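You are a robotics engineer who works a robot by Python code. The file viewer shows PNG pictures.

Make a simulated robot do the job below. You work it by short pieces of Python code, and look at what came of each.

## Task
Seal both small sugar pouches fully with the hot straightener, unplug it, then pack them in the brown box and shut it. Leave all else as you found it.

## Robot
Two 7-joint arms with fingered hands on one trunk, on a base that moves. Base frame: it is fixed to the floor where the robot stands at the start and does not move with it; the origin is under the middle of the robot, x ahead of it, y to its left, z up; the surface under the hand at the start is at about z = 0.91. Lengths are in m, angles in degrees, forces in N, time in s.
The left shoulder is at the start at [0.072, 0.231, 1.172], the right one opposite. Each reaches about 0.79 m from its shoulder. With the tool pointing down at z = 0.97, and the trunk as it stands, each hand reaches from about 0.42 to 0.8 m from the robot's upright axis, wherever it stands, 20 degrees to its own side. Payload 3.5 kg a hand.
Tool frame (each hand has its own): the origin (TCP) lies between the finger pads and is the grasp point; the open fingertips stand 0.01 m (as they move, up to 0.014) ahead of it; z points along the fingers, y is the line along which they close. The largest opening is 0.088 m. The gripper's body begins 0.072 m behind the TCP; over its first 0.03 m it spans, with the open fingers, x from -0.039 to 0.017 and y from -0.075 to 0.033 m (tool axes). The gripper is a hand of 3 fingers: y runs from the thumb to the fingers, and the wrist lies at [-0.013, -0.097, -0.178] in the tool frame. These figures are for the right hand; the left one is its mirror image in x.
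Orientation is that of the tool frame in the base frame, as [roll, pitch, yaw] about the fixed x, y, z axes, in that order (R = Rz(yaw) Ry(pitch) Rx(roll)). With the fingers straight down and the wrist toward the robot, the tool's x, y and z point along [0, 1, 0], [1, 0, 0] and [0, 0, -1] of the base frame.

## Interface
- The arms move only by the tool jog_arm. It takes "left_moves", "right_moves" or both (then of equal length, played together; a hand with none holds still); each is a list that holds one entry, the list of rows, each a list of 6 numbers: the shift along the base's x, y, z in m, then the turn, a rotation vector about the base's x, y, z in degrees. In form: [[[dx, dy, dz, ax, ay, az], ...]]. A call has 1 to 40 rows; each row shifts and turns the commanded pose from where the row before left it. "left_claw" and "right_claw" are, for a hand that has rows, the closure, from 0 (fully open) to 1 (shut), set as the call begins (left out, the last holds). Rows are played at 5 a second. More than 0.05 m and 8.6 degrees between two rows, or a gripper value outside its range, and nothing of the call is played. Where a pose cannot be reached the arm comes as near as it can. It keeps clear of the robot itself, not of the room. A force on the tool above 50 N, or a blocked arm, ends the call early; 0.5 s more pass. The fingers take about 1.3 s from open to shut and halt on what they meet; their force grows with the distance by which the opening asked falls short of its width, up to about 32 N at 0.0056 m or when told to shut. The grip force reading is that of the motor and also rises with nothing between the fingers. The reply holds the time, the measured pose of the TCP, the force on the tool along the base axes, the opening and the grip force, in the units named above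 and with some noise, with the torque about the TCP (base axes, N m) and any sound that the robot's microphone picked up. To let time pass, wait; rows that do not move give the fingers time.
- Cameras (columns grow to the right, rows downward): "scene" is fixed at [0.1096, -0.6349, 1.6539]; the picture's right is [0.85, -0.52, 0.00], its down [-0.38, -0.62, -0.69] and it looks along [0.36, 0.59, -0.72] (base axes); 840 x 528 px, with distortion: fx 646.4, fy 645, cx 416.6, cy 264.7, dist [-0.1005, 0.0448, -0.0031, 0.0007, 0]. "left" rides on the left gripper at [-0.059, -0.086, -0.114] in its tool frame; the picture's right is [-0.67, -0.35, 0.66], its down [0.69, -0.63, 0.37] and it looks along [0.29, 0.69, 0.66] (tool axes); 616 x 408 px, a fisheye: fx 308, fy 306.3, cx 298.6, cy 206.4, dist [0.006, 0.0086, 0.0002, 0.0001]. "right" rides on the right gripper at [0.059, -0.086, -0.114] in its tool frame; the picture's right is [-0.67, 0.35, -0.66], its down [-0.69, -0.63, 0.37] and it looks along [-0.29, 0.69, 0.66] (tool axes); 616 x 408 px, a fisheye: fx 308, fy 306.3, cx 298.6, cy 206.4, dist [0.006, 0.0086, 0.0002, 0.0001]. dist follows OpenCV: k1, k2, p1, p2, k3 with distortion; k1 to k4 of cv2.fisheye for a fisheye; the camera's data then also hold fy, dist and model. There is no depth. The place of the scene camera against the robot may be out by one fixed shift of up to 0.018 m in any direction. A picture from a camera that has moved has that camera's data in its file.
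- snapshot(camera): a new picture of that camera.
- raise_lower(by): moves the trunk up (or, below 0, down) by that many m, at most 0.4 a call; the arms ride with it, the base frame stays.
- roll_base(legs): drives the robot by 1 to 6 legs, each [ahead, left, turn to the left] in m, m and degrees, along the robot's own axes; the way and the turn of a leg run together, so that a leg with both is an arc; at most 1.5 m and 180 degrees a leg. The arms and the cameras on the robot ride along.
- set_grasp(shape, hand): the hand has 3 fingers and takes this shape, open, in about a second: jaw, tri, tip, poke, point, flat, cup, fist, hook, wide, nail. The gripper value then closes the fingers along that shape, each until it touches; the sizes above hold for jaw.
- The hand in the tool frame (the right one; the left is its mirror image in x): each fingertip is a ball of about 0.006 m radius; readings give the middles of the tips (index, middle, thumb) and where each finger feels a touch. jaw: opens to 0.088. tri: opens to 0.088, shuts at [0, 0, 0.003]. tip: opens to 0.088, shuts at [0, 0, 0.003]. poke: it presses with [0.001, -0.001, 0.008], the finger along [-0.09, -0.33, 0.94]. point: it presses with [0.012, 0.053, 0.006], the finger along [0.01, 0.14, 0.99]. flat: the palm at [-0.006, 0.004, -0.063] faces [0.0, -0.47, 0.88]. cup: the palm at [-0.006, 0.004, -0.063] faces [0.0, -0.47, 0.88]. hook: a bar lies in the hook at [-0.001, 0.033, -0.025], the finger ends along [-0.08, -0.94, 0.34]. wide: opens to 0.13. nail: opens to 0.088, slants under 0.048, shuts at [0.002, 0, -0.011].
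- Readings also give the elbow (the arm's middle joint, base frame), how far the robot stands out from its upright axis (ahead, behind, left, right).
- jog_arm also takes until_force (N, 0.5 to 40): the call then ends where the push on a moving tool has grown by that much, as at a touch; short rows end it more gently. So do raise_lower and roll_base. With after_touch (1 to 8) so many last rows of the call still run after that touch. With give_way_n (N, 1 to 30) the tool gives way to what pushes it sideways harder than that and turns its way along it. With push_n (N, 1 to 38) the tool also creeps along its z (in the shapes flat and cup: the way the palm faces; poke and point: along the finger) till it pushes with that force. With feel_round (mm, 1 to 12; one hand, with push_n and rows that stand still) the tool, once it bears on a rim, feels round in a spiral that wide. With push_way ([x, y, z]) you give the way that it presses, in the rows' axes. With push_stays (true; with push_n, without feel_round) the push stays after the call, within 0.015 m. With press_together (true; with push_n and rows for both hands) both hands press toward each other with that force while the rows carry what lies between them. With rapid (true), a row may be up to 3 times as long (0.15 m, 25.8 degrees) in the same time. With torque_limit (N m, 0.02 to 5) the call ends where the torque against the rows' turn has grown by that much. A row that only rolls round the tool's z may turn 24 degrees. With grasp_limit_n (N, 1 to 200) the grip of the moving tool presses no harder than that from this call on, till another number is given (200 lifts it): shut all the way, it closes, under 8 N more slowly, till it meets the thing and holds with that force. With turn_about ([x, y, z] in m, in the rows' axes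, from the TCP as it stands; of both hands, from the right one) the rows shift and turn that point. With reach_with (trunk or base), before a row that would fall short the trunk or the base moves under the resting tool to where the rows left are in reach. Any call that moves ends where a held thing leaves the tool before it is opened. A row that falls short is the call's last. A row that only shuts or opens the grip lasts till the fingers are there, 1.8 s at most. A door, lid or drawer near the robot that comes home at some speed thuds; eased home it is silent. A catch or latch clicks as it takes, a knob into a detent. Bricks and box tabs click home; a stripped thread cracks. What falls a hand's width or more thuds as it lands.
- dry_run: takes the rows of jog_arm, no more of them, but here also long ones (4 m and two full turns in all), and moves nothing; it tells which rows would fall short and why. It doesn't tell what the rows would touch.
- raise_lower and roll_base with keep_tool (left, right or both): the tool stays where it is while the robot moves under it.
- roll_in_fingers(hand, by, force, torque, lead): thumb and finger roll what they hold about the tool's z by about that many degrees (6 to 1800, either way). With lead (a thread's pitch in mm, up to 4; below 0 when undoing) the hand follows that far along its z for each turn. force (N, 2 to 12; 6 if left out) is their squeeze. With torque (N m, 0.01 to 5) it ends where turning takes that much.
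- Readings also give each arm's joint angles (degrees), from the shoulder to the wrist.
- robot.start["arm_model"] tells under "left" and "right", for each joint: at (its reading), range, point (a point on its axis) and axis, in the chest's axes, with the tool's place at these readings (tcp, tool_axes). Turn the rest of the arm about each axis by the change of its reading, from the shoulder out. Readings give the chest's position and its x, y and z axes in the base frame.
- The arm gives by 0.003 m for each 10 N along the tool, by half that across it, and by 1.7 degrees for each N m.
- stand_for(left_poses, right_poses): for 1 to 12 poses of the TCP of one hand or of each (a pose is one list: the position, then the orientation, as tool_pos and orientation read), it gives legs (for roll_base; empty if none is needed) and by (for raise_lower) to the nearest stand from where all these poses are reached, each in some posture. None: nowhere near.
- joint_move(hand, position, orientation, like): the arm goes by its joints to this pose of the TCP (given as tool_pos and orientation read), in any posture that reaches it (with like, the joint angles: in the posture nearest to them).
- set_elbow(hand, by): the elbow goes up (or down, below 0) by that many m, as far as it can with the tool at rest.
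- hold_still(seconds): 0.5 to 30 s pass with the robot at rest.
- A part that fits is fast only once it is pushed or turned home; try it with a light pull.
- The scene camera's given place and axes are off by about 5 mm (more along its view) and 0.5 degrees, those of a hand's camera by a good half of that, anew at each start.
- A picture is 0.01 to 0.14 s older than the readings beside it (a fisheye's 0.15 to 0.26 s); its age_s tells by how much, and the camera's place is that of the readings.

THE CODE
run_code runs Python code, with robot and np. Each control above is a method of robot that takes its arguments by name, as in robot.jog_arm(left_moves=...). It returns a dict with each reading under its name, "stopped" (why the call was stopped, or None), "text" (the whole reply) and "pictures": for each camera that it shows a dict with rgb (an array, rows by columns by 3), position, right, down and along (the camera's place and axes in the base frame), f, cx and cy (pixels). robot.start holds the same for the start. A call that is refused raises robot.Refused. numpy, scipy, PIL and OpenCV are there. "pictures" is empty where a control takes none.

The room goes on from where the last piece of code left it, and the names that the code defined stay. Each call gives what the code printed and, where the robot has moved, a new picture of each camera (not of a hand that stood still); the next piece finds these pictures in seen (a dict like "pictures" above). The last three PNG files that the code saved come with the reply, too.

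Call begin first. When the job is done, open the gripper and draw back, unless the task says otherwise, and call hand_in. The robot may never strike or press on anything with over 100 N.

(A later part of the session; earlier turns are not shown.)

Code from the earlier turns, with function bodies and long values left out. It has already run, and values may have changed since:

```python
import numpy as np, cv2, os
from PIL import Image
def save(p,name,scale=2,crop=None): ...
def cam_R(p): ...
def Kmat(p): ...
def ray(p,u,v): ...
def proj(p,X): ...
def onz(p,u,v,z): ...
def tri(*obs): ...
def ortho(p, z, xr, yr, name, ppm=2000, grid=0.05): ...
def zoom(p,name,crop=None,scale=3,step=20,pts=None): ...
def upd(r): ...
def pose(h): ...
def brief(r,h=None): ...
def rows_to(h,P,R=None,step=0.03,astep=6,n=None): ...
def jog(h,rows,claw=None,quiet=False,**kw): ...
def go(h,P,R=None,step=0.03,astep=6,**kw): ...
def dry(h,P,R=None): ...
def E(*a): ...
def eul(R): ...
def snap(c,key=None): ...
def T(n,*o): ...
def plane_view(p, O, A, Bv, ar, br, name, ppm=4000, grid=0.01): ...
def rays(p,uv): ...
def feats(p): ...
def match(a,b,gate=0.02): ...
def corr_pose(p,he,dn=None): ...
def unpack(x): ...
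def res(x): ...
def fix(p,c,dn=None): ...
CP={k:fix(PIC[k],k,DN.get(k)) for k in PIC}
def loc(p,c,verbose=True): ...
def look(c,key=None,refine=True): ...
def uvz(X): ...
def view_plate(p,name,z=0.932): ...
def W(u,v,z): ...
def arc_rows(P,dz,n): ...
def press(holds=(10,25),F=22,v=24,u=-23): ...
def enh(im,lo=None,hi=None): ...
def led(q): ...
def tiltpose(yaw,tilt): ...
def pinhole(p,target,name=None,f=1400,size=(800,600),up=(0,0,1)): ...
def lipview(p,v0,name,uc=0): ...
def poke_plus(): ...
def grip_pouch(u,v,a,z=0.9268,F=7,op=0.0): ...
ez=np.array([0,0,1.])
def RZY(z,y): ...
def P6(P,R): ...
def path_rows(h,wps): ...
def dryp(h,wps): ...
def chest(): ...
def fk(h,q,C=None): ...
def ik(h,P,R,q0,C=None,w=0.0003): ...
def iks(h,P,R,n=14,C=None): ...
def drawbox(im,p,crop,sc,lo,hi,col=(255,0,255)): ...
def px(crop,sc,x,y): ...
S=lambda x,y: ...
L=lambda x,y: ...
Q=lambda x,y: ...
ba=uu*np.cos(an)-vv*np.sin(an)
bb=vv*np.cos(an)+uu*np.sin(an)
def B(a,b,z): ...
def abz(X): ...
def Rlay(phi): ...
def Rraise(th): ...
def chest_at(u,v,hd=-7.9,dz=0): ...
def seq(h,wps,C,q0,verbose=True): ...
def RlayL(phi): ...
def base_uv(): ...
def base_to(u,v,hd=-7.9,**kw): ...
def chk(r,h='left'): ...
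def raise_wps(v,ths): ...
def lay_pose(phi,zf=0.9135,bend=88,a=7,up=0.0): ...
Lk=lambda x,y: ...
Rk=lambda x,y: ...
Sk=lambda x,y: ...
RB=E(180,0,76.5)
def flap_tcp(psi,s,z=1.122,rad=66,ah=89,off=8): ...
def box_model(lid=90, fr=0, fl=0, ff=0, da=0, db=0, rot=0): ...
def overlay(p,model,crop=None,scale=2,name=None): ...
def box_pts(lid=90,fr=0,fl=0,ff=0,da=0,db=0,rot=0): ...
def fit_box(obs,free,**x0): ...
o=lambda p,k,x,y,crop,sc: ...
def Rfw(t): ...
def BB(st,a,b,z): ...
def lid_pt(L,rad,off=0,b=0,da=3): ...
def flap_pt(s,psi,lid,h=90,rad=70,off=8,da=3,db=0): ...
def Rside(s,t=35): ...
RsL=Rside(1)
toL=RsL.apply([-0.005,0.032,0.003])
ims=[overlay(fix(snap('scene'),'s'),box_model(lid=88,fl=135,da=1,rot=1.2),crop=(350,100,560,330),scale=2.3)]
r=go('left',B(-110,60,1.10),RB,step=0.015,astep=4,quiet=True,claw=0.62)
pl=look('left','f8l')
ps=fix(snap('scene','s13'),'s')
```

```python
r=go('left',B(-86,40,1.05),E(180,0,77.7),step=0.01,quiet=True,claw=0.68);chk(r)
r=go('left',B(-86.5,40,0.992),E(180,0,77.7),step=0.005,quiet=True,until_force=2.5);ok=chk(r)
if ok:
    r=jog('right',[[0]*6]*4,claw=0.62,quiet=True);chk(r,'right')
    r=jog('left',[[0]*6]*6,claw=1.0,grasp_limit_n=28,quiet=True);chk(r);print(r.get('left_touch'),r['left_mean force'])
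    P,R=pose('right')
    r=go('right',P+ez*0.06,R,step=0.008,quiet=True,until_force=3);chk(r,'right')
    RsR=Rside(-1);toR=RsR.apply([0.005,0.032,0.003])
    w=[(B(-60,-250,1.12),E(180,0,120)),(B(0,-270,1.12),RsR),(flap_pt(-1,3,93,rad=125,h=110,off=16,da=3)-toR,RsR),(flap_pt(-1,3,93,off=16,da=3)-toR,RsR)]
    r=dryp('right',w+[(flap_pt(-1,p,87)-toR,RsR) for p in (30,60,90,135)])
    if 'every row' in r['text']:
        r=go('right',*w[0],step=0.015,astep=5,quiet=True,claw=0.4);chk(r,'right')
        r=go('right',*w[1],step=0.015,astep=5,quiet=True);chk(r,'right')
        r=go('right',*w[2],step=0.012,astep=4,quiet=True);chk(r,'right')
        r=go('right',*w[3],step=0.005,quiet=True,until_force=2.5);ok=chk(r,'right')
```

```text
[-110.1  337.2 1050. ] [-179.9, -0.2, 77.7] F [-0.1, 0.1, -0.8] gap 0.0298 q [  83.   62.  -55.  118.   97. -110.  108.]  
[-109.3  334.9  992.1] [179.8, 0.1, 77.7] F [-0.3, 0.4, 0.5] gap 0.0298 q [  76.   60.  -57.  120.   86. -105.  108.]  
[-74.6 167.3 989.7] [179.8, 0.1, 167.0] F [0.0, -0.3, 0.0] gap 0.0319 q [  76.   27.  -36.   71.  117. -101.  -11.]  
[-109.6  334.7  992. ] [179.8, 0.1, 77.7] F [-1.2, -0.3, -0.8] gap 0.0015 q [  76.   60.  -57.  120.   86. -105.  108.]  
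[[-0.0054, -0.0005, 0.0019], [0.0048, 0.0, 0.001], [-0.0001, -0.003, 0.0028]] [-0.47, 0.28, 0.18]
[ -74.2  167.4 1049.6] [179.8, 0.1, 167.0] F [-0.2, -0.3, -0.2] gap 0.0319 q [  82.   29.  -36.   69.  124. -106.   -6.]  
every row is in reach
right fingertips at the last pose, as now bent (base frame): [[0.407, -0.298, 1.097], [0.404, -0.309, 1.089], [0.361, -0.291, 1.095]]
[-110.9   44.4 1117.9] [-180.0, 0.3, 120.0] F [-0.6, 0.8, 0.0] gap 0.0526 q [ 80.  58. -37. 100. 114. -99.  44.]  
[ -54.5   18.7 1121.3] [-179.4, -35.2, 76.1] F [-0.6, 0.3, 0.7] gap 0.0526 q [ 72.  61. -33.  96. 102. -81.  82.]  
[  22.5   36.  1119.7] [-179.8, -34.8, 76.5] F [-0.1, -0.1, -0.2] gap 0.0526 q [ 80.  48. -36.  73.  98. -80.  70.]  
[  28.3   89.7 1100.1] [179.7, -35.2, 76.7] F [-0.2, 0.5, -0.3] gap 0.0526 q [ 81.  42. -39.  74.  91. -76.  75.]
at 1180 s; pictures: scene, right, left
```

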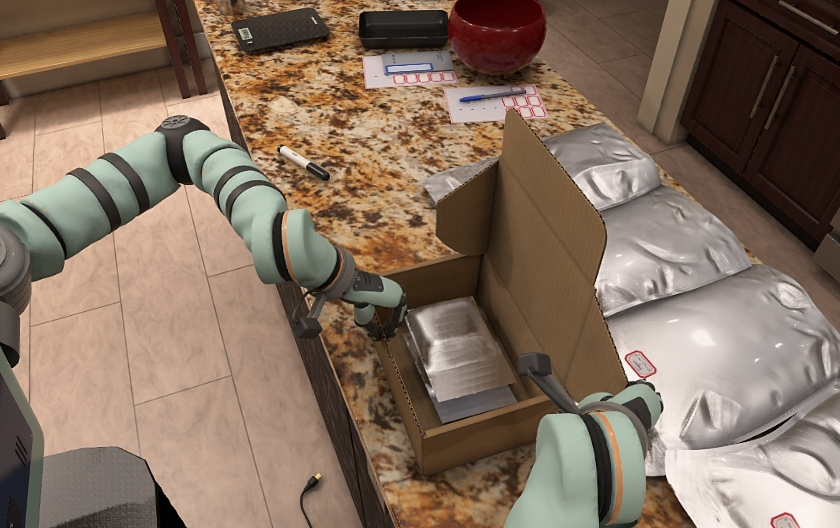

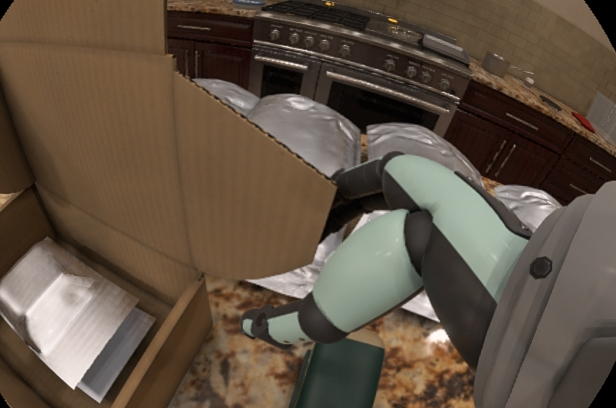

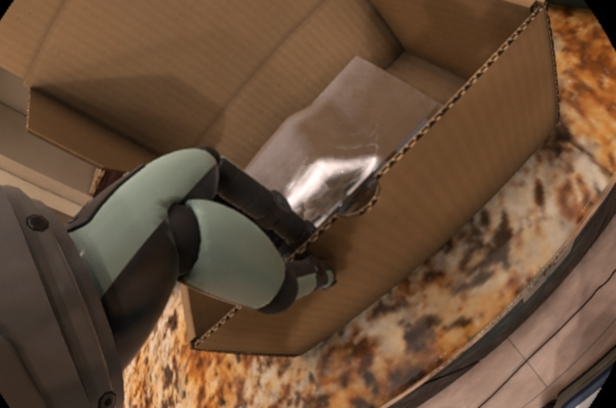

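```python
def lid_sched(p): return float(np.interp(p,[0,25,55,90,135],[93,83,81,84,88]))
for ps_ in (np.arange(3,28,3.0),np.arange(30,58,3.0),np.arange(60,91,3.0)):
    r=jog('right',path_rows('right',[(flap_pt(-1,p,lid_sched(p),da=2)-toR,RsR) for p in ps_]),quiet=True,until_force=5);ok=chk(r,'right')
    r=robot.hold_still(seconds=1.0);print(r['right_mean force'],r.get('right_touch'),r['left_mean force'])
    if not ok: break
ps=fix(snap('scene'),'s');pr=look('right','f9')
m=box_model(lid=84,fl=98,fr=88,da=0,rot=1)
overlay(ps,m,crop=(340,90,640,490),scale=2.5,name='a.png');overlay(pr,m,scale=2,name='b.png');
```

```text
[ -24.    98.8 1096.2] [179.9, -34.6, 76.3] F [1.9, -2.1, -1.2] gap 0.0533 q [ 77.  49. -40.  91.  90. -79.  88.]  
[1.58, -1.77, -0.72] [[0.0064, 0.0282, 0.0049], None, None] [-1.51, 2.09, 0.09]
[ -54.8  123.4 1091.8] [179.7, -35.3, 76.8] F [0.9, -1.4, -0.2] gap 0.0532 q [ 75.  49. -40. 100.  87. -81.  96.]  
[1.2, -1.51, -0.43] [[0.0078, 0.0286, 0.0066], None, None] [-1.84, 1.73, -0.04]
[ -62.4  160.8 1092.6] [-179.9, -34.9, 76.4] F [-0.2, -0.9, 0.7] gap 0.054 q [ 78.  45. -43. 101.  85. -83. 103.]  
[-0.03, -1.39, 0.6] [[0.0089, 0.0334, 0.0101], None, None] [-1.09, 1.68, 0.07]
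loc 253 [0.8 0.3 0.2] [ 0.06 -0.01  0.15]
at 1191 s; pictures: scene, right, a.png, b.png
```

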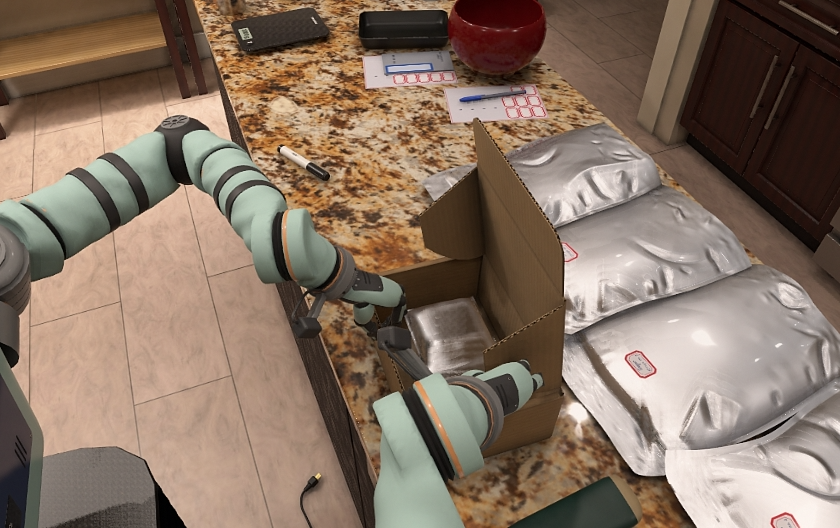

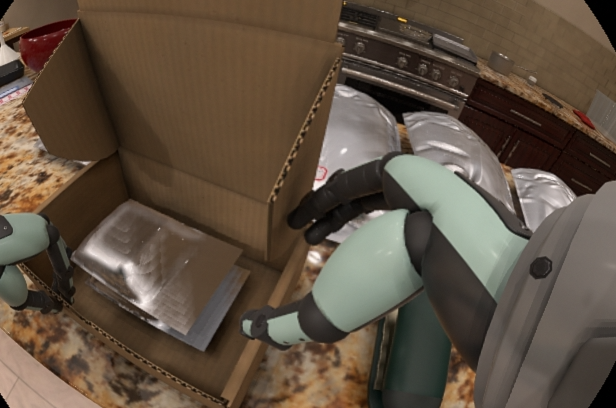

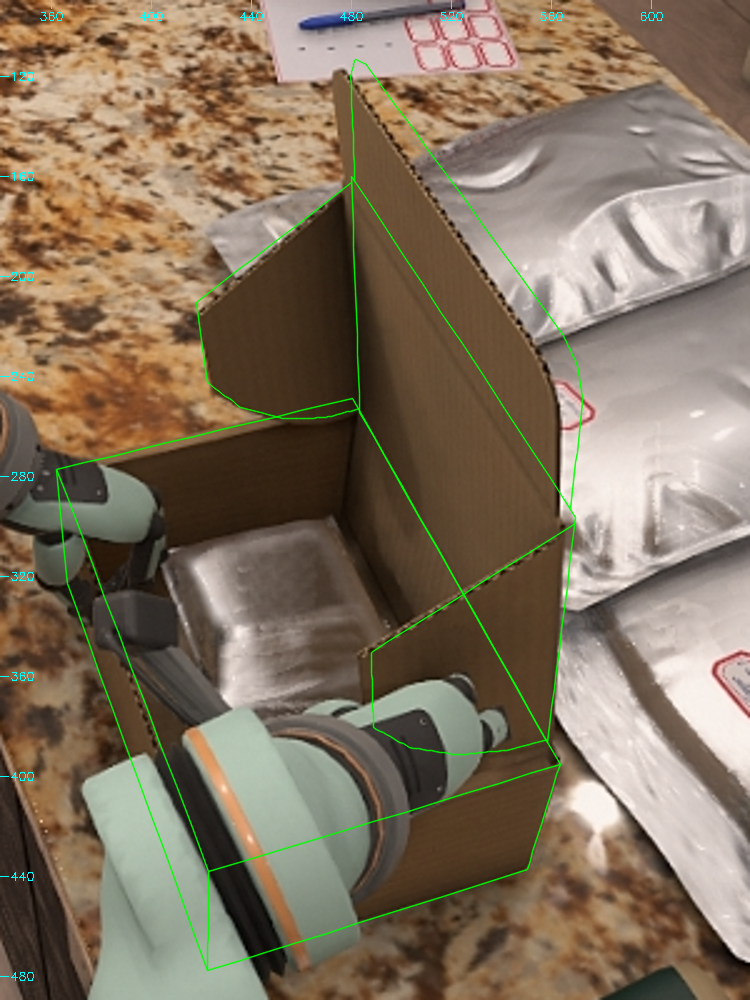

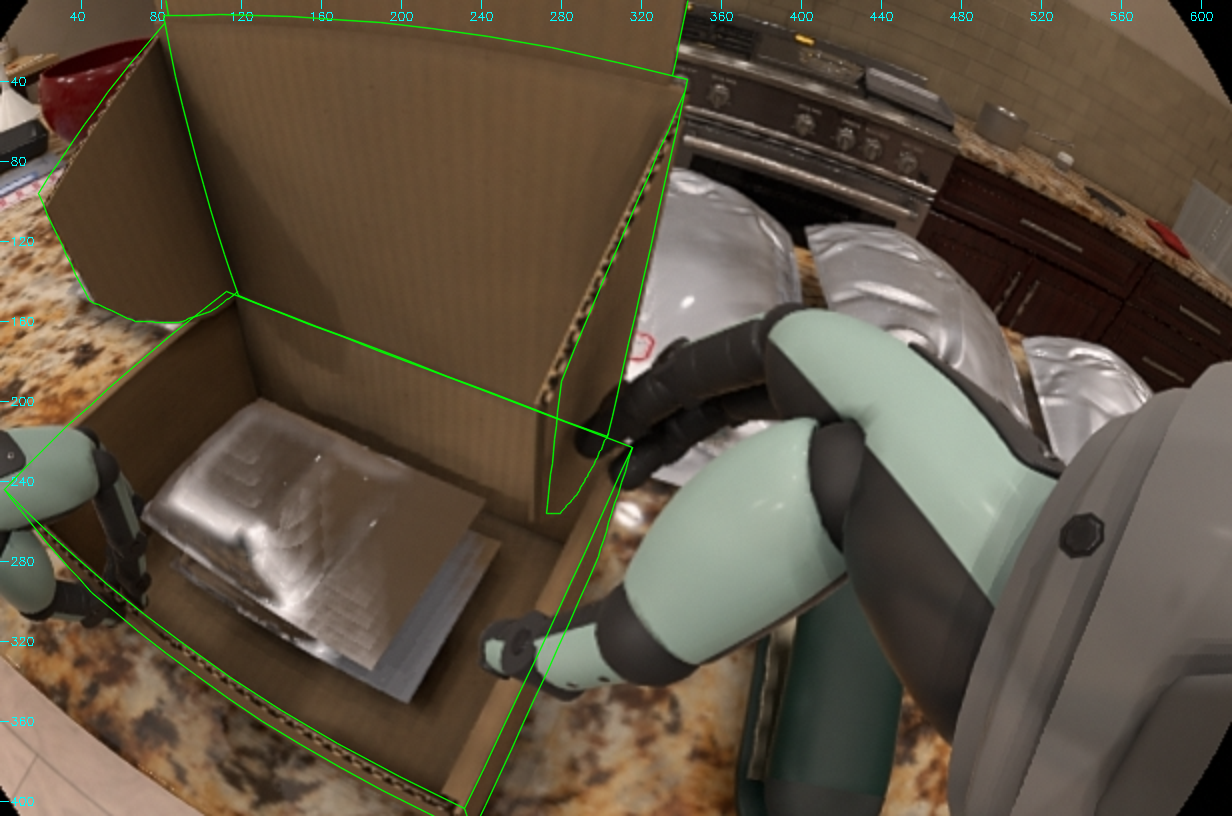

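```python
r=jog('right',path_rows('right',[(flap_pt(-1,p,lid_sched(p),da=2,db=1)-toR,RsR) for p in np.arange(93,136,3.0)]),quiet=True,until_force=5);ok=chk(r,'right')
r=robot.hold_still(seconds=7.0);print(r['right_mean force'],r.get('right_touch'),r['left_mean force'])
a=look('right','f10')
r=jog('right',path_rows('right',[(flap_pt(-1,p,88,da=2)-toR,RsR) for p in np.arange(131,64,-4.0)]),quiet=True);ok=chk(r,'right')
r=robot.hold_still(seconds=2.0)
ps=fix(snap('scene','s14'),'s');CP['s14']=ps;pr=look('right','f11')
m=box_model(lid=92,fl=98,fr=100,da=0,rot=1)
overlay(ps,m,crop=(340,90,640,490),scale=2.5,name='a.png');overlay(pr,m,scale=2,name='b.png');
```

```text
[ -37.2  210.8 1098.2] [179.9, -35.2, 76.4] F [-1.3, -1.5, 0.1] gap 0.0534 q [ 84.  36. -46.  91.  82. -82. 103.]  
[-0.59, -0.82, 0.14] [[0.0081, 0.0336, 0.01], None, None] [-0.33, -0.25, 0.02]
loc 404 [ 0.9  1.9 -0.1] [-0.01  0.12  0.11]
[ -48.7  133.4 1097.3] [-179.8, -34.8, 76.4] F [0.1, -0.1, 0.2] gap 0.0534 q [ 78.  47. -42.  98.  88. -82.  97.]  
loc 211 [0.4 0.5 0. ] [0.07 0.11 0.03]
at 1207 s; pictures: scene, right, a.png, b.png
```

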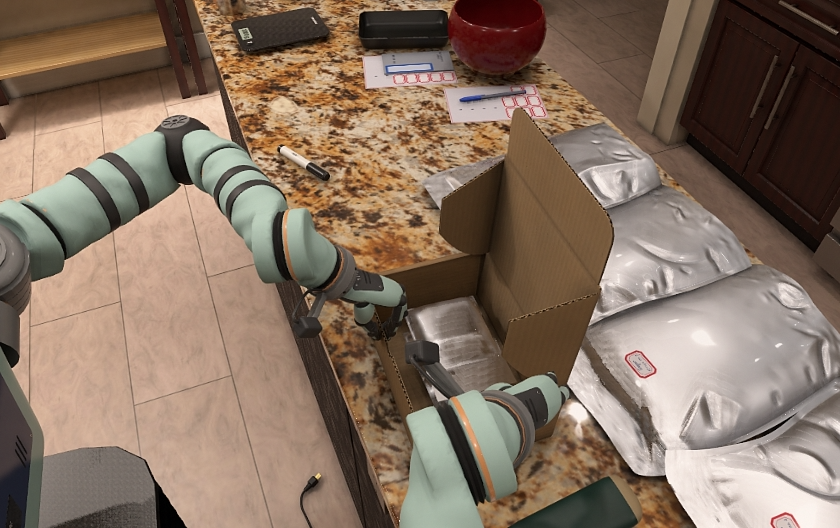

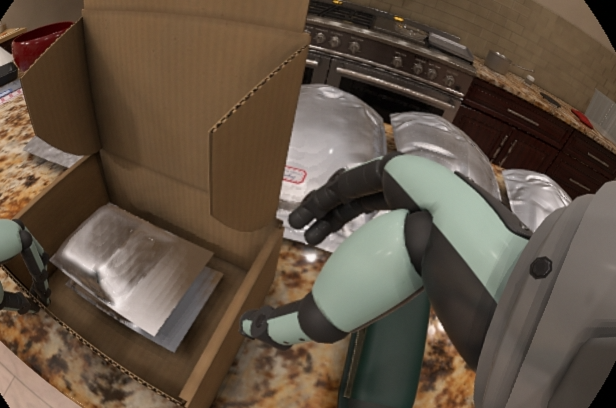

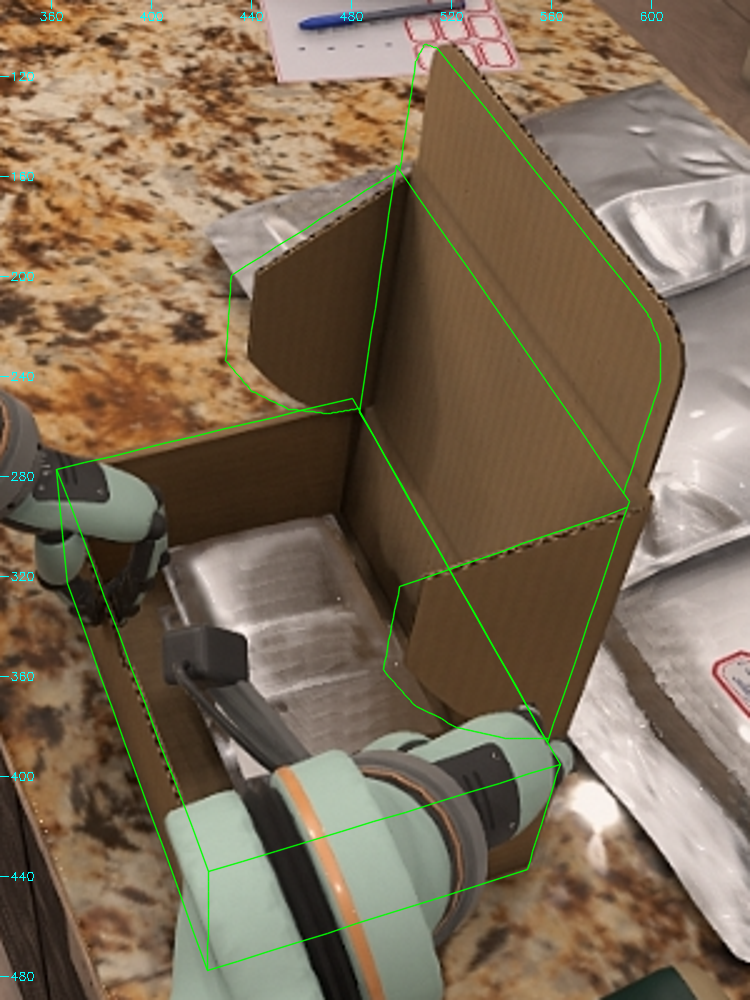

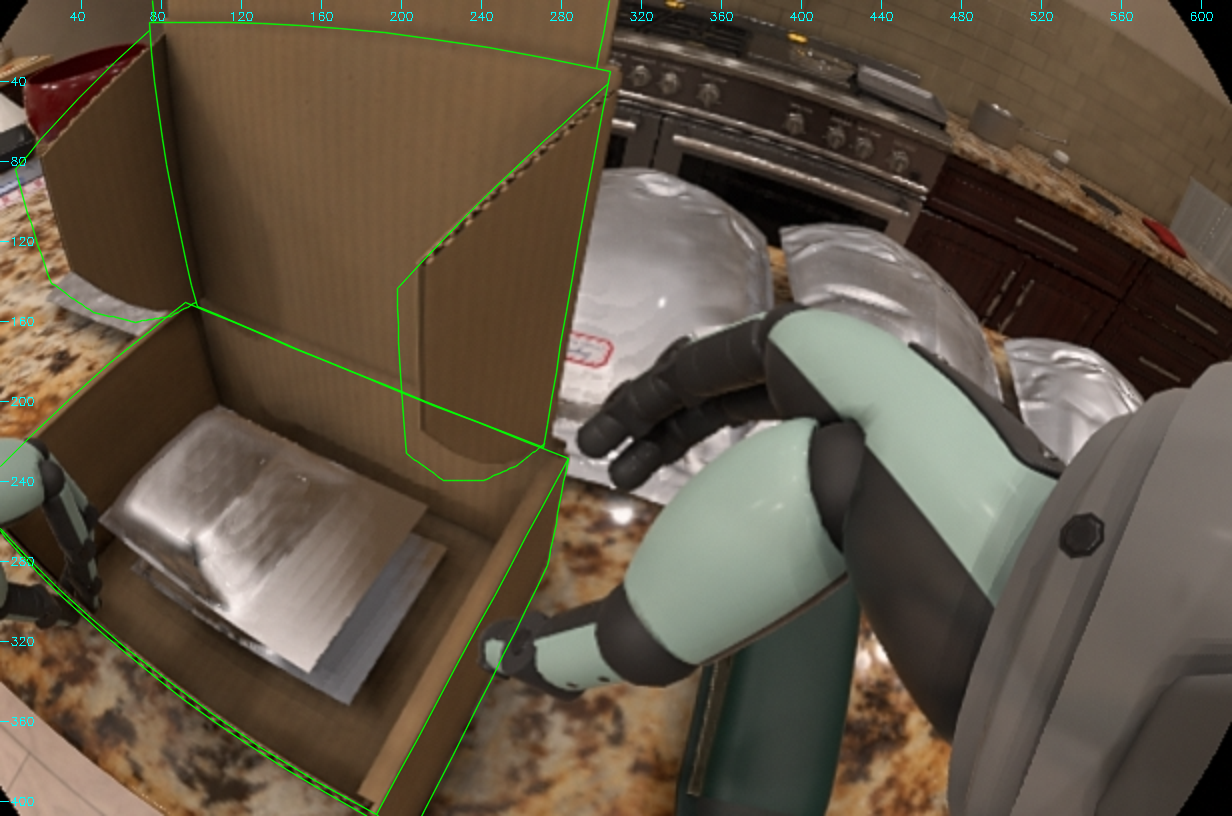

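```python
def ff_pt(f,lid,rad=62,off=8,b=0,da=1):
    L=np.radians(lid);e=np.array([-np.cos(L),0,np.sin(L)]);n=np.array([-np.sin(L),0,-np.cos(L)]);p=np.radians(f)
    d=e*np.cos(p)+n*np.sin(p);out=e*np.sin(p)-n*np.cos(p)
    X=np.array([86.5+da,b,1011.])+170*e+rad*d+off*out
    return B(X[0],X[1],X[2]/1000)
RS=RZY(ba,bb);toF=RB.apply([0.002,0.026,0.003])
r=jog('left',[[0]*6]*4,claw=0.55,quiet=True);chk(r)
P,R=pose('left');r=go('left',P+ez*0.05,R,step=0.008,quiet=True,until_force=3);chk(r)
wl=[(B(-90,70,1.30),RB),(ff_pt(0,95,rad=110,off=17,b=30)-toF,RB),(ff_pt(0,95,off=17,b=30)-toF,RB)]
wr=[(B(-90,-170,1.13),RZY(ba-ez,bb+0.5*ba)),(B(-60,-20,1.148),RS),(B(63,10,1.148),RS)]
dryp('left',wl+[(ff_pt(f,84,b=30)-toF,RB) for f in (0,40,72,100)]);dryp('right',wr);
```

```text
[-107.   335.6  992.5] [179.8, 0.1, 77.7] F [-0.5, -0.6, 0.9] gap 0.0382 q [  76.   60.  -57.  120.   87. -105.  108.]  
[-109.   334.8 1043.9] [179.8, 0.1, 77.6] F [-0.3, -0.3, 1.2] gap 0.0382 q [  83.   62.  -55.  119.   96. -109.  108.]  
left hand would fall short: row 2 (row 2: the arm is stretched; short by 0.027 m and 0.0 degrees; another posture of the arm reaches the last pose; with reach_with the robot looks for a place from which the rows are in reach)
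left fingertips at the last pose, as now bent (base frame): [[0.417, -0.2, 1.17], [0.42, -0.187, 1.17], [0.368, -0.184, 1.17]]
every row is in reach
right fingertips at the last pose, as now bent (base frame): [[0.478, -0.197, 1.144], [0.479, -0.197, 1.158], [0.462, -0.261, 1.149]]
at 1212 s; pictures: scene, left
```

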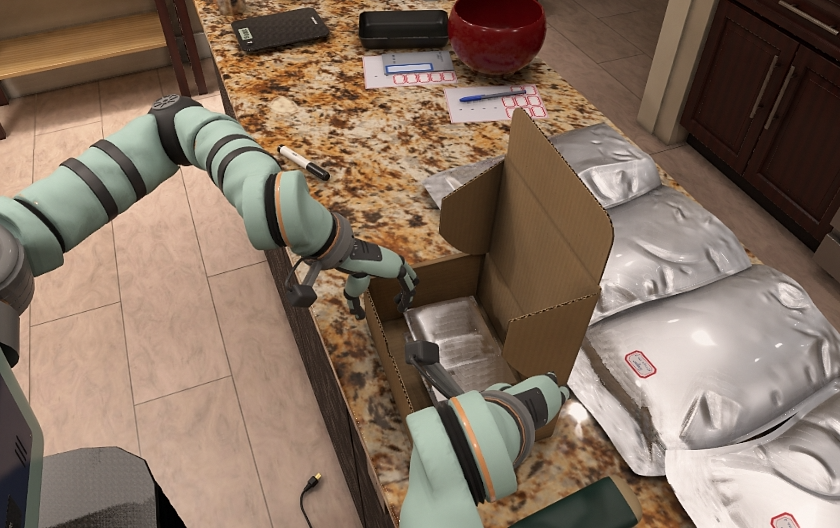

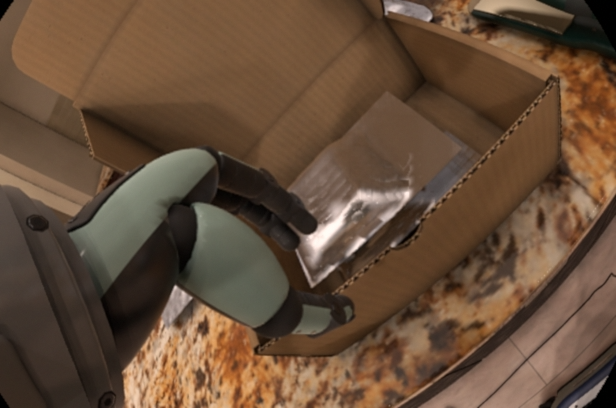

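```python
def ffpose(f,lid,tilt,rad=62,off=8,b=30,y=0.026):
    R=Rfw(tilt);return ff_pt(f,lid,rad,off,b)-R.apply([0.002,y,0.003]),R
wl=[(B(-90,70,1.29),Rfw(15)),ffpose(0,95,18,rad=105,off=18),ffpose(0,95,18,off=18)]
r=dryp('left',wl)
if 'every row' in r['text']:
    r=go('left',*wl[0],step=0.02,astep=5,quiet=True);chk(r)
    r=go('left',*wl[1],step=0.012,quiet=True);chk(r)
    r=go('left',*wl[2],step=0.005,quiet=True,until_force=2.5);ok=chk(r)
    r=go('right',B(-70,-190,1.11),RsR,step=0.01,quiet=True);chk(r,'right')
    r=go('right',*wr[0],step=0.015,astep=5,quiet=True,claw=1.0,grasp_limit_n=10);chk(r,'right')
    r=go('right',*wr[1],step=0.015,astep=5,quiet=True);chk(r,'right')
    r=go('right',*wr[2],step=0.008,quiet=True,until_force=2.5);chk(r,'right')
```

```text
every row is in reach
left fingertips at the last pose, as now bent (base frame): [[0.532, -0.228, 1.239], [0.535, -0.214, 1.239], [0.485, -0.212, 1.223]]
[-109.4  367.4 1289.3] [165.3, 0.4, 76.5] F [-0.2, 0.2, 0.2] gap 0.0382 q [ 109.   69.  -47.  106.  116. -121.   99.]  
[  81.   304.6 1277.1] [162.1, 0.0, 76.5] F [0.5, -0.4, 0.4] gap 0.0383 q [109.  40. -47.  56.  81. -96.  64.]  
[  74.   308.  1235.9] [162.1, 0.0, 76.6] F [0.2, 0.2, -1.1] gap 0.0383 q [103.  44. -48.  67.  80. -96.  69.]  
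[-114.9  105.5 1110.4] [179.9, -35.3, 76.4] F [0.0, 0.2, -0.5] gap 0.0534 q [ 75.  59. -38. 114.  93. -84. 106.]  
[-134.2  128.6 1131. ] [162.2, 42.1, 140.6] F [-0.2, -0.2, 0.0] gap 0.0 q [ 77.  57. -40. 128.  74. -78.  24.]  
[ -88.6  275.  1146.2] [83.3, 89.7, 69.7] F [0.6, -0.9, -0.2] gap 0.0 q [ 83.  31. -61. 116.  21. -74.   8.]  
[  37.2  292.1 1147. ] [-168.8, 89.6, 177.8] F [-0.5, 0.3, 0.2] gap 0.0 q [ 91.  25. -65.  83.  14. -45.   1.]
at 1236 s; pictures: scene, right, left
```

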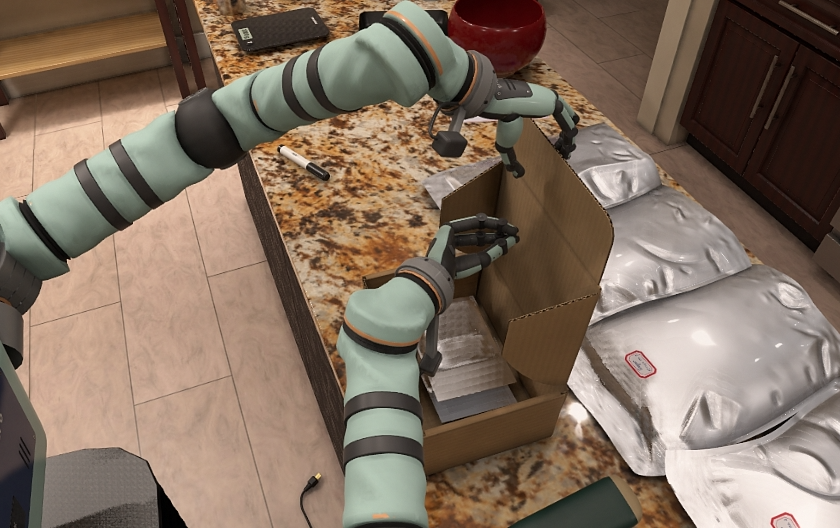

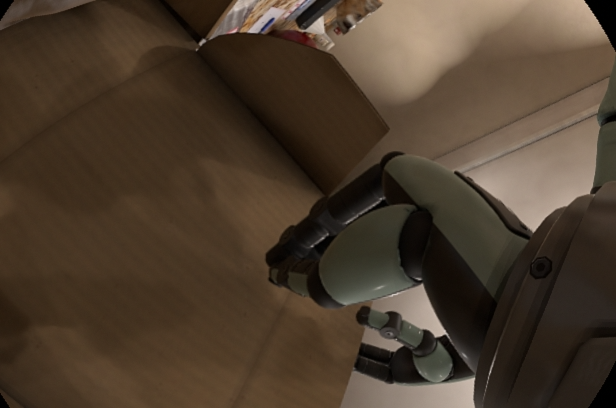

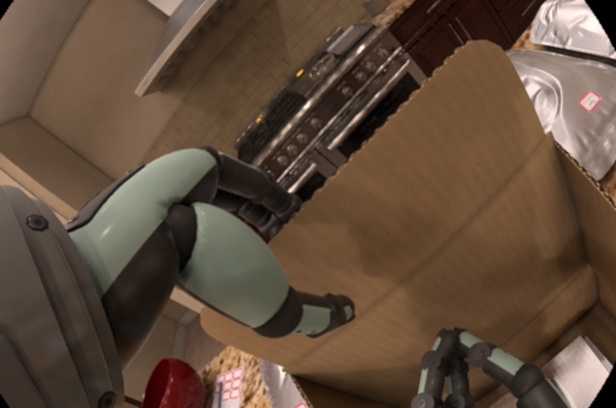

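```python
segs=[[ffpose(f,L,18) for f,L in zip(np.linspace(0,10,10),np.linspace(95,84,10))],
      [ffpose(f,84,18-(f-10)*0.29) for f in np.arange(13,41,3.0)],
      [ffpose(f,84,max(0,18-(f-10)*0.29)) for f in np.arange(43,71,3.0)]]
for s_ in segs:
    r=jog('left',path_rows('left',s_),quiet=True,until_force=6);ok=chk(r)
    r=robot.hold_still(seconds=1.0);print(r['left_mean force'],r.get('left_touch'),r['right_mean force'])
    if not ok: break
ps=fix(snap('scene'),'s');pl=look('left','g1l')
m=box_model(lid=84,fl=98,fr=100,ff=68,da=1,rot=1)
overlay(ps,m,crop=(340,90,640,490),scale=2.5,name='a.png');overlay(pl,m,scale=2,name='b.png');
```

```text
[   9.6  312.6 1239.3] [162.0, -0.4, 76.4] F [2.1, -0.9, -0.3] gap 0.0391 q [ 101.   51.  -47.   87.   88. -106.   84.]  
[1.47, -0.59, 0.04] [[-0.005, 0.0212, 0.0036], [0.0095, 0.0209, 0.003], None] [-1.45, 0.88, -0.73]
[ -18.8  315.7 1226.6] [170.4, 0.2, 76.7] F [4.5, -0.8, 2.1] gap 0.0398 q [ 103.   52.  -49.   87.  100. -114.   89.]  
[3.7, -1.57, 1.96] [[-0.0049, 0.0228, 0.0056], [0.0099, 0.0215, 0.0066], None] [-5.49, 2.46, -2.26]
[ -38.9  318.  1205.4] [179.1, 0.0, 76.6] F [2.4, -0.3, 3.0] gap 0.0392 q [ 104.   53.  -52.   86.  111. -118.   92.]  
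[3.04, -0.8, 2.96] [None, [0.0077, 0.024, 0.0099], None] [-4.14, 1.95, -1.54]
loc 740 [-0.3 -1.1  0.4] [ 0.04 -0.02 -0.05]
at 1247 s; pictures: scene, left, a.png, b.png
```

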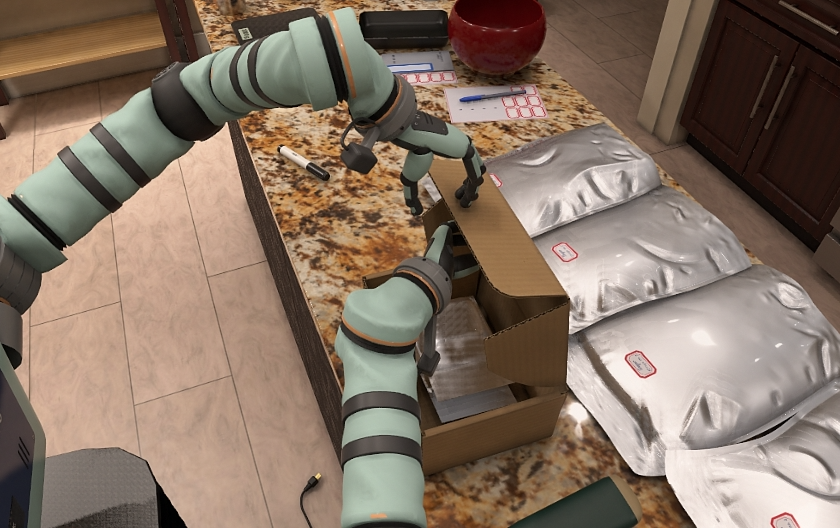

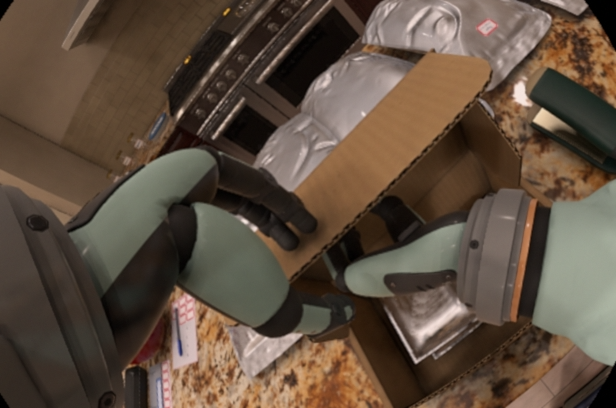

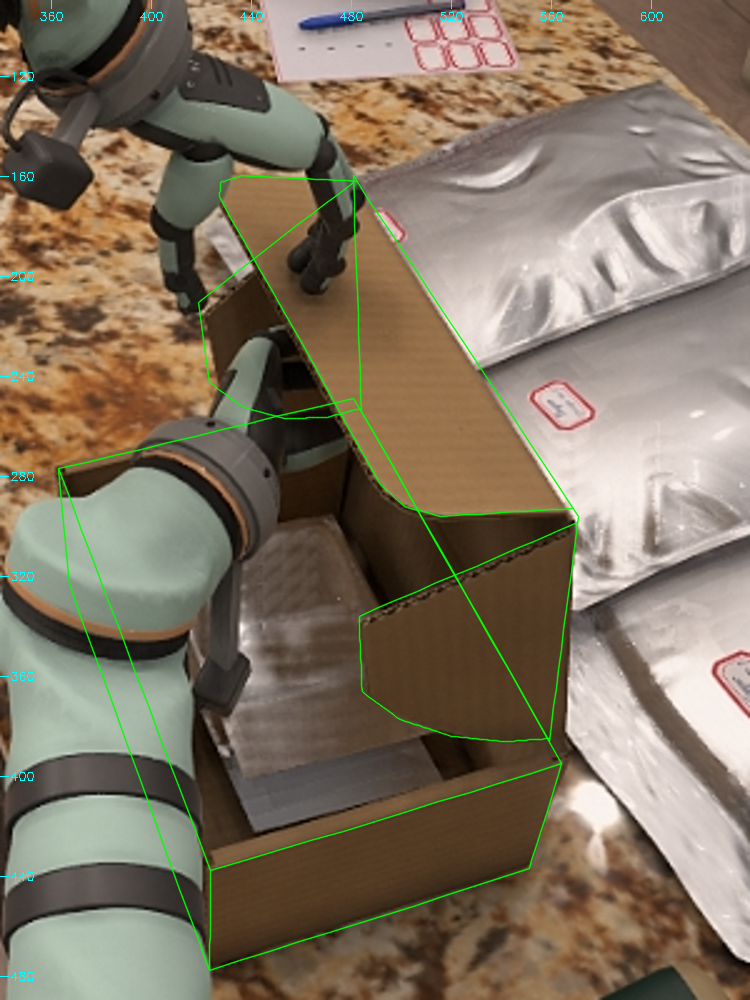

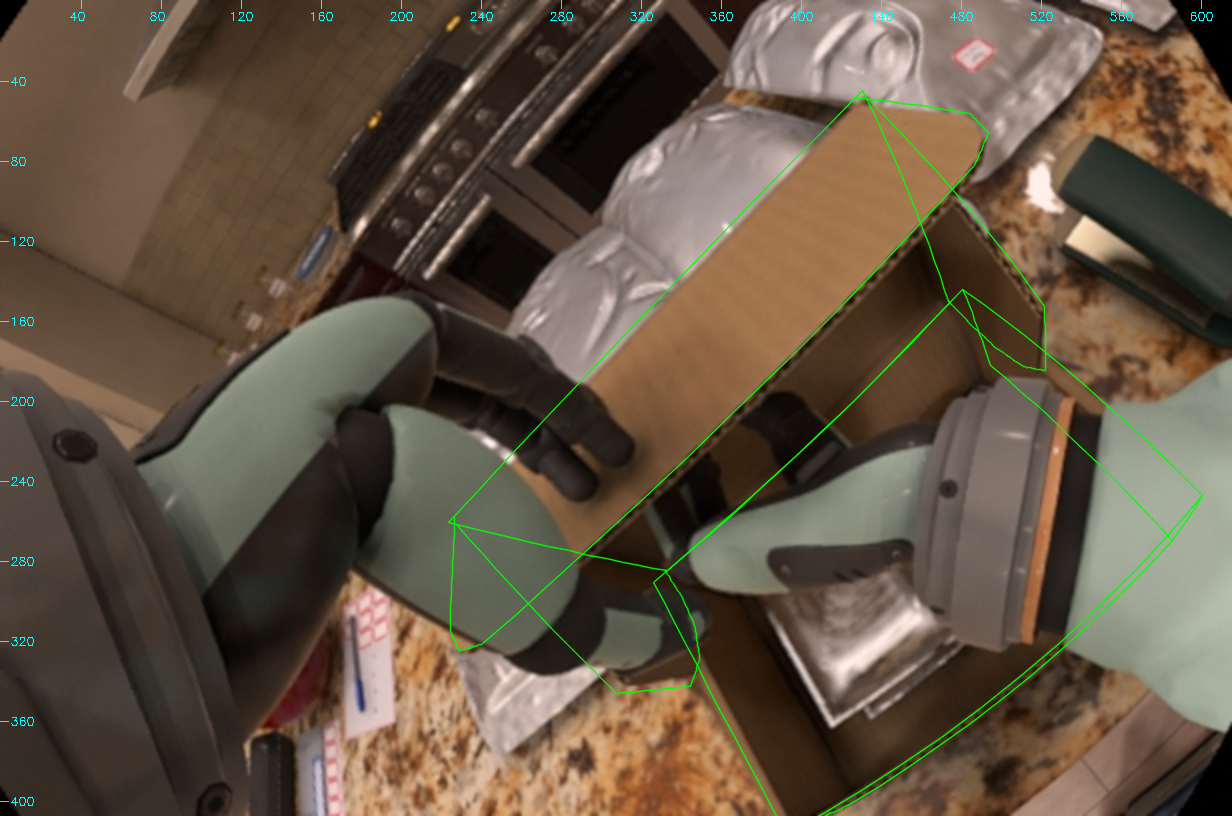

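```python
r=go('right',B(63,10,1.136),RS,step=0.003,quiet=True);chk(r,'right')
r=jog('left',path_rows('left',[ffpose(f,84,0) for f in np.arange(73,89,3.0)]),quiet=True,until_force=5);ok=chk(r)
r=robot.hold_still(seconds=1.0);print(r['left_mean force'],r.get('left_touch'),r['right_mean force'],r.get('right_touch'))
r=go('right',B(48,10,1.128),RS,step=0.002,quiet=True);chk(r,'right')
r=robot.hold_still(seconds=1.0);print(r['left_mean force'],r.get('left_touch'),r['right_mean force'],r.get('right_touch'))
ps=fix(snap('scene'),'s')
m=box_model(lid=83,fl=98,fr=100,ff=86,da=1,rot=1)
overlay(ps,m,crop=(340,90,640,490),scale=2.5,name='a.png');
```

```text
[  38.5  294.3 1137.2] [16.8, 89.6, 3.5] F [-2.4, -0.2, 0.4] gap 0.0 q [ 89.  24. -64.  82.  11. -44.   1.]  
[ -43.5  317.2 1188.3] [180.0, -0.2, 76.5] F [0.6, 0.3, 3.4] gap 0.0398 q [ 102.   54.  -52.   89.  110. -118.   94.]  
[0.7, -0.54, 3.43] [[-0.0079, 0.0278, 0.0096], [0.0059, 0.0251, 0.0093], None] [-1.69, 0.61, 0.39] None
[  22.   291.5 1126.8] [130.8, 89.7, 117.4] F [0.1, 0.2, -0.6] gap 0.0 q [ 87.  25. -64.  87.  11. -48.   2.]  
[-0.74, -0.48, 2.38] [None, [0.0061, 0.0242, 0.0084], None] [0.14, -0.03, -0.1] None
at 1255 s; pictures: scene, right, left, a.png
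```

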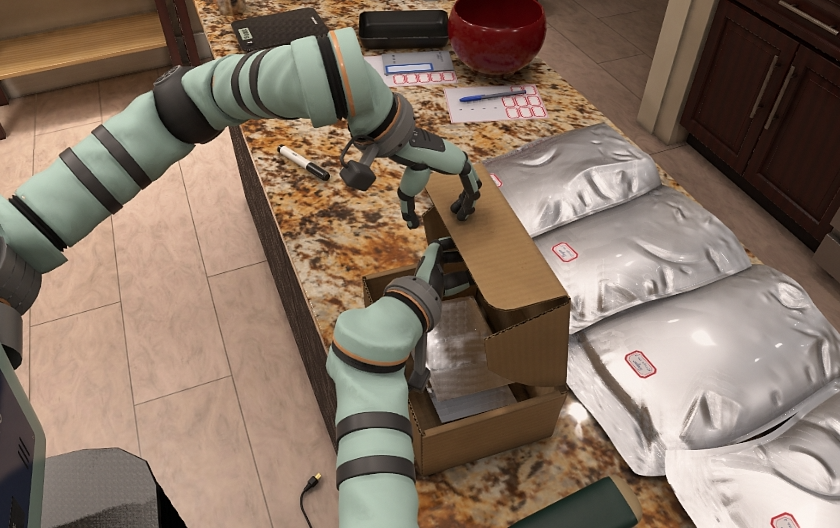

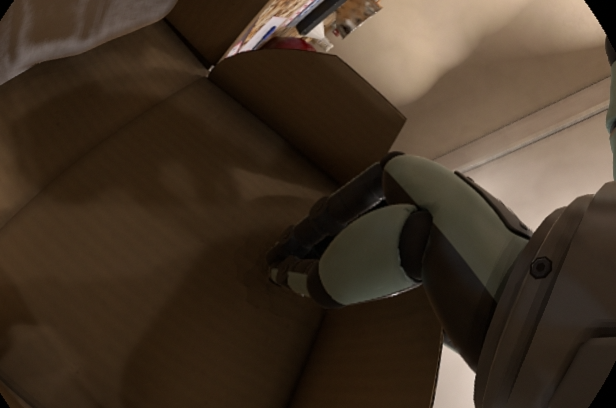

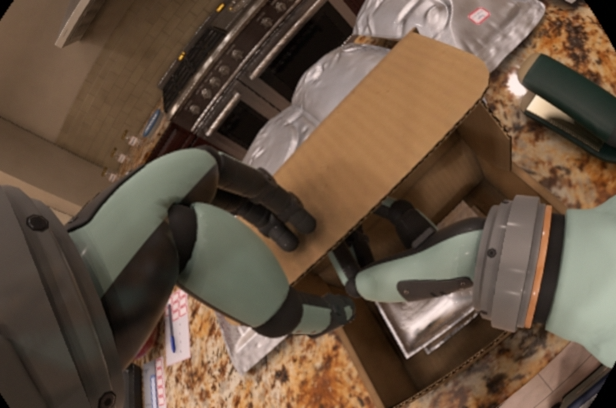

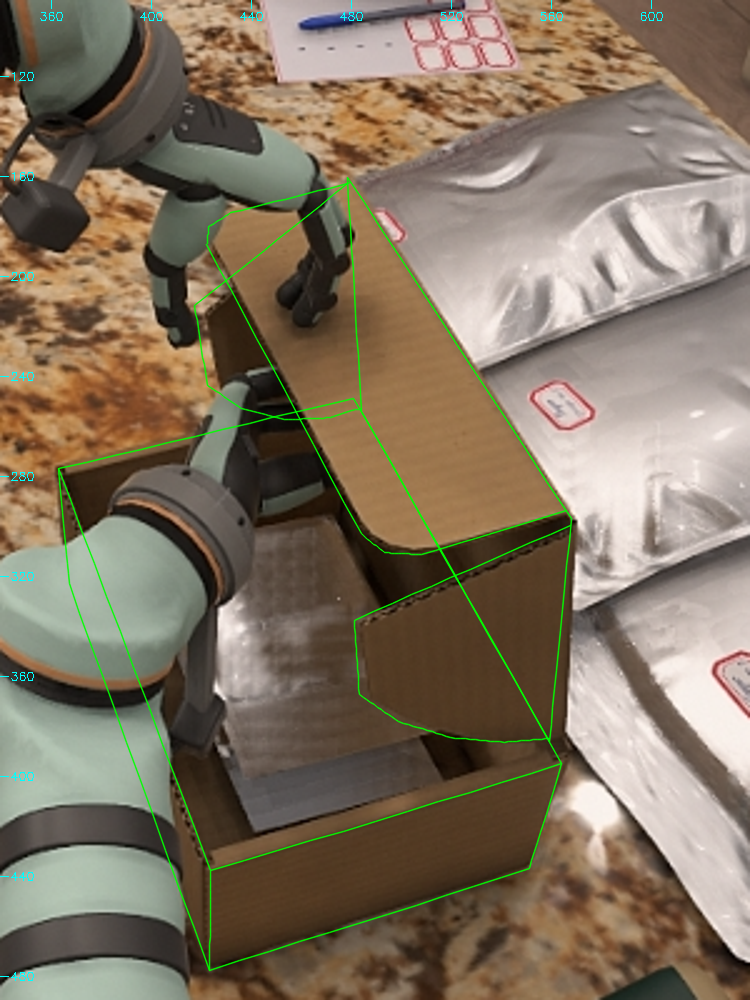

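```python
r=go('right',B(-90,0,1.115),RS,step=0.008,quiet=True);chk(r,'right')
r=go('right',B(-130,-170,1.11),RZY(ba-ez,bb+0.5*ba),step=0.015,astep=5,quiet=True);chk(r,'right')
r=go('right',B(-60,-260,1.05),E(180,0,140),step=0.015,astep=5,quiet=True,claw=0.4);chk(r,'right')
for fs in (np.arange(90,107,3.0),np.arange(109,119,3.0),np.arange(121,131,3.0)):
    r=jog('left',path_rows('left',[ffpose(f,84,(f-88)*0.5) for f in fs]),quiet=True,until_force=4);ok=chk(r)
    r=robot.hold_still(seconds=1.0);print(r['left_mean force'],r.get('left_touch'))
    if not ok or np.linalg.norm(r['left_mean force'])>5: break
ps=fix(snap('scene'),'s');pr=look('right','g2')
m=box_model(lid=84,fl=98,fr=100,ff=fs[-1]-2,da=1,rot=1)
overlay(ps,m,crop=(340,90,640,490),scale=2.5,name='a.png');overlay(pr,m,scale=2,name='b.png');
```

```text
[-118.5  297.5 1115.6] [28.0, 89.8, 14.0] F [0.5, 0.1, 0.5] gap 0.0 q [ 78.  24. -62. 118.  16. -80.   8.]  
[-171.4  130.9 1108.2] [161.6, 41.4, 140.3] F [-1.2, -0.4, 0.5] gap 0.0 q [ 66.  50. -31. 136.  74. -91.  28.]  
[-113.    35.2 1049. ] [-179.8, 0.2, 140.3] F [0.1, 0.3, -0.9] gap 0.0532 q [ 71.  56. -35.  97. 119. -95.  16.]  
[ -40.4  318.8 1165.6] [171.5, 0.1, 76.5] F [-0.9, 1.0, 3.0] gap 0.0397 q [  96.   56.  -51.  100.   98. -111.   95.]  
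[-0.7, 0.72, 3.15] [[-0.009, 0.0277, 0.0099], [0.0068, 0.0254, 0.0104], None]
[ -37.4  316.9 1148.6] [164.6, 0.1, 76.6] F [-0.4, 1.6, 4.6] gap 0.0387 q [  91.   57.  -49.  106.   87. -108.   97.]  
[-0.74, 0.73, 3.3] [[-0.0089, 0.0272, 0.0089], [0.0057, 0.0235, 0.0097], None]
[ -36.8  318.  1147.7] [164.1, 0.1, 76.5] F [-0.9, 0.8, 2.6] gap 0.0399 q [  90.   57.  -49.  106.   86. -107.   97.] stopped in row 2 (left hand): the force on the tool changed by as much as was asked; the commanded pose now lies on the row's line, as far along as the tool got 
[-0.55, 0.09, 2.46] [[-0.0078, 0.0283, 0.0099], None, None]
loc 1236 [-0.4 -0.4  0.2] [-0.02 -0.09  0.03]
at 1272 s; pictures: scene, right, left, a.png, b.png
```

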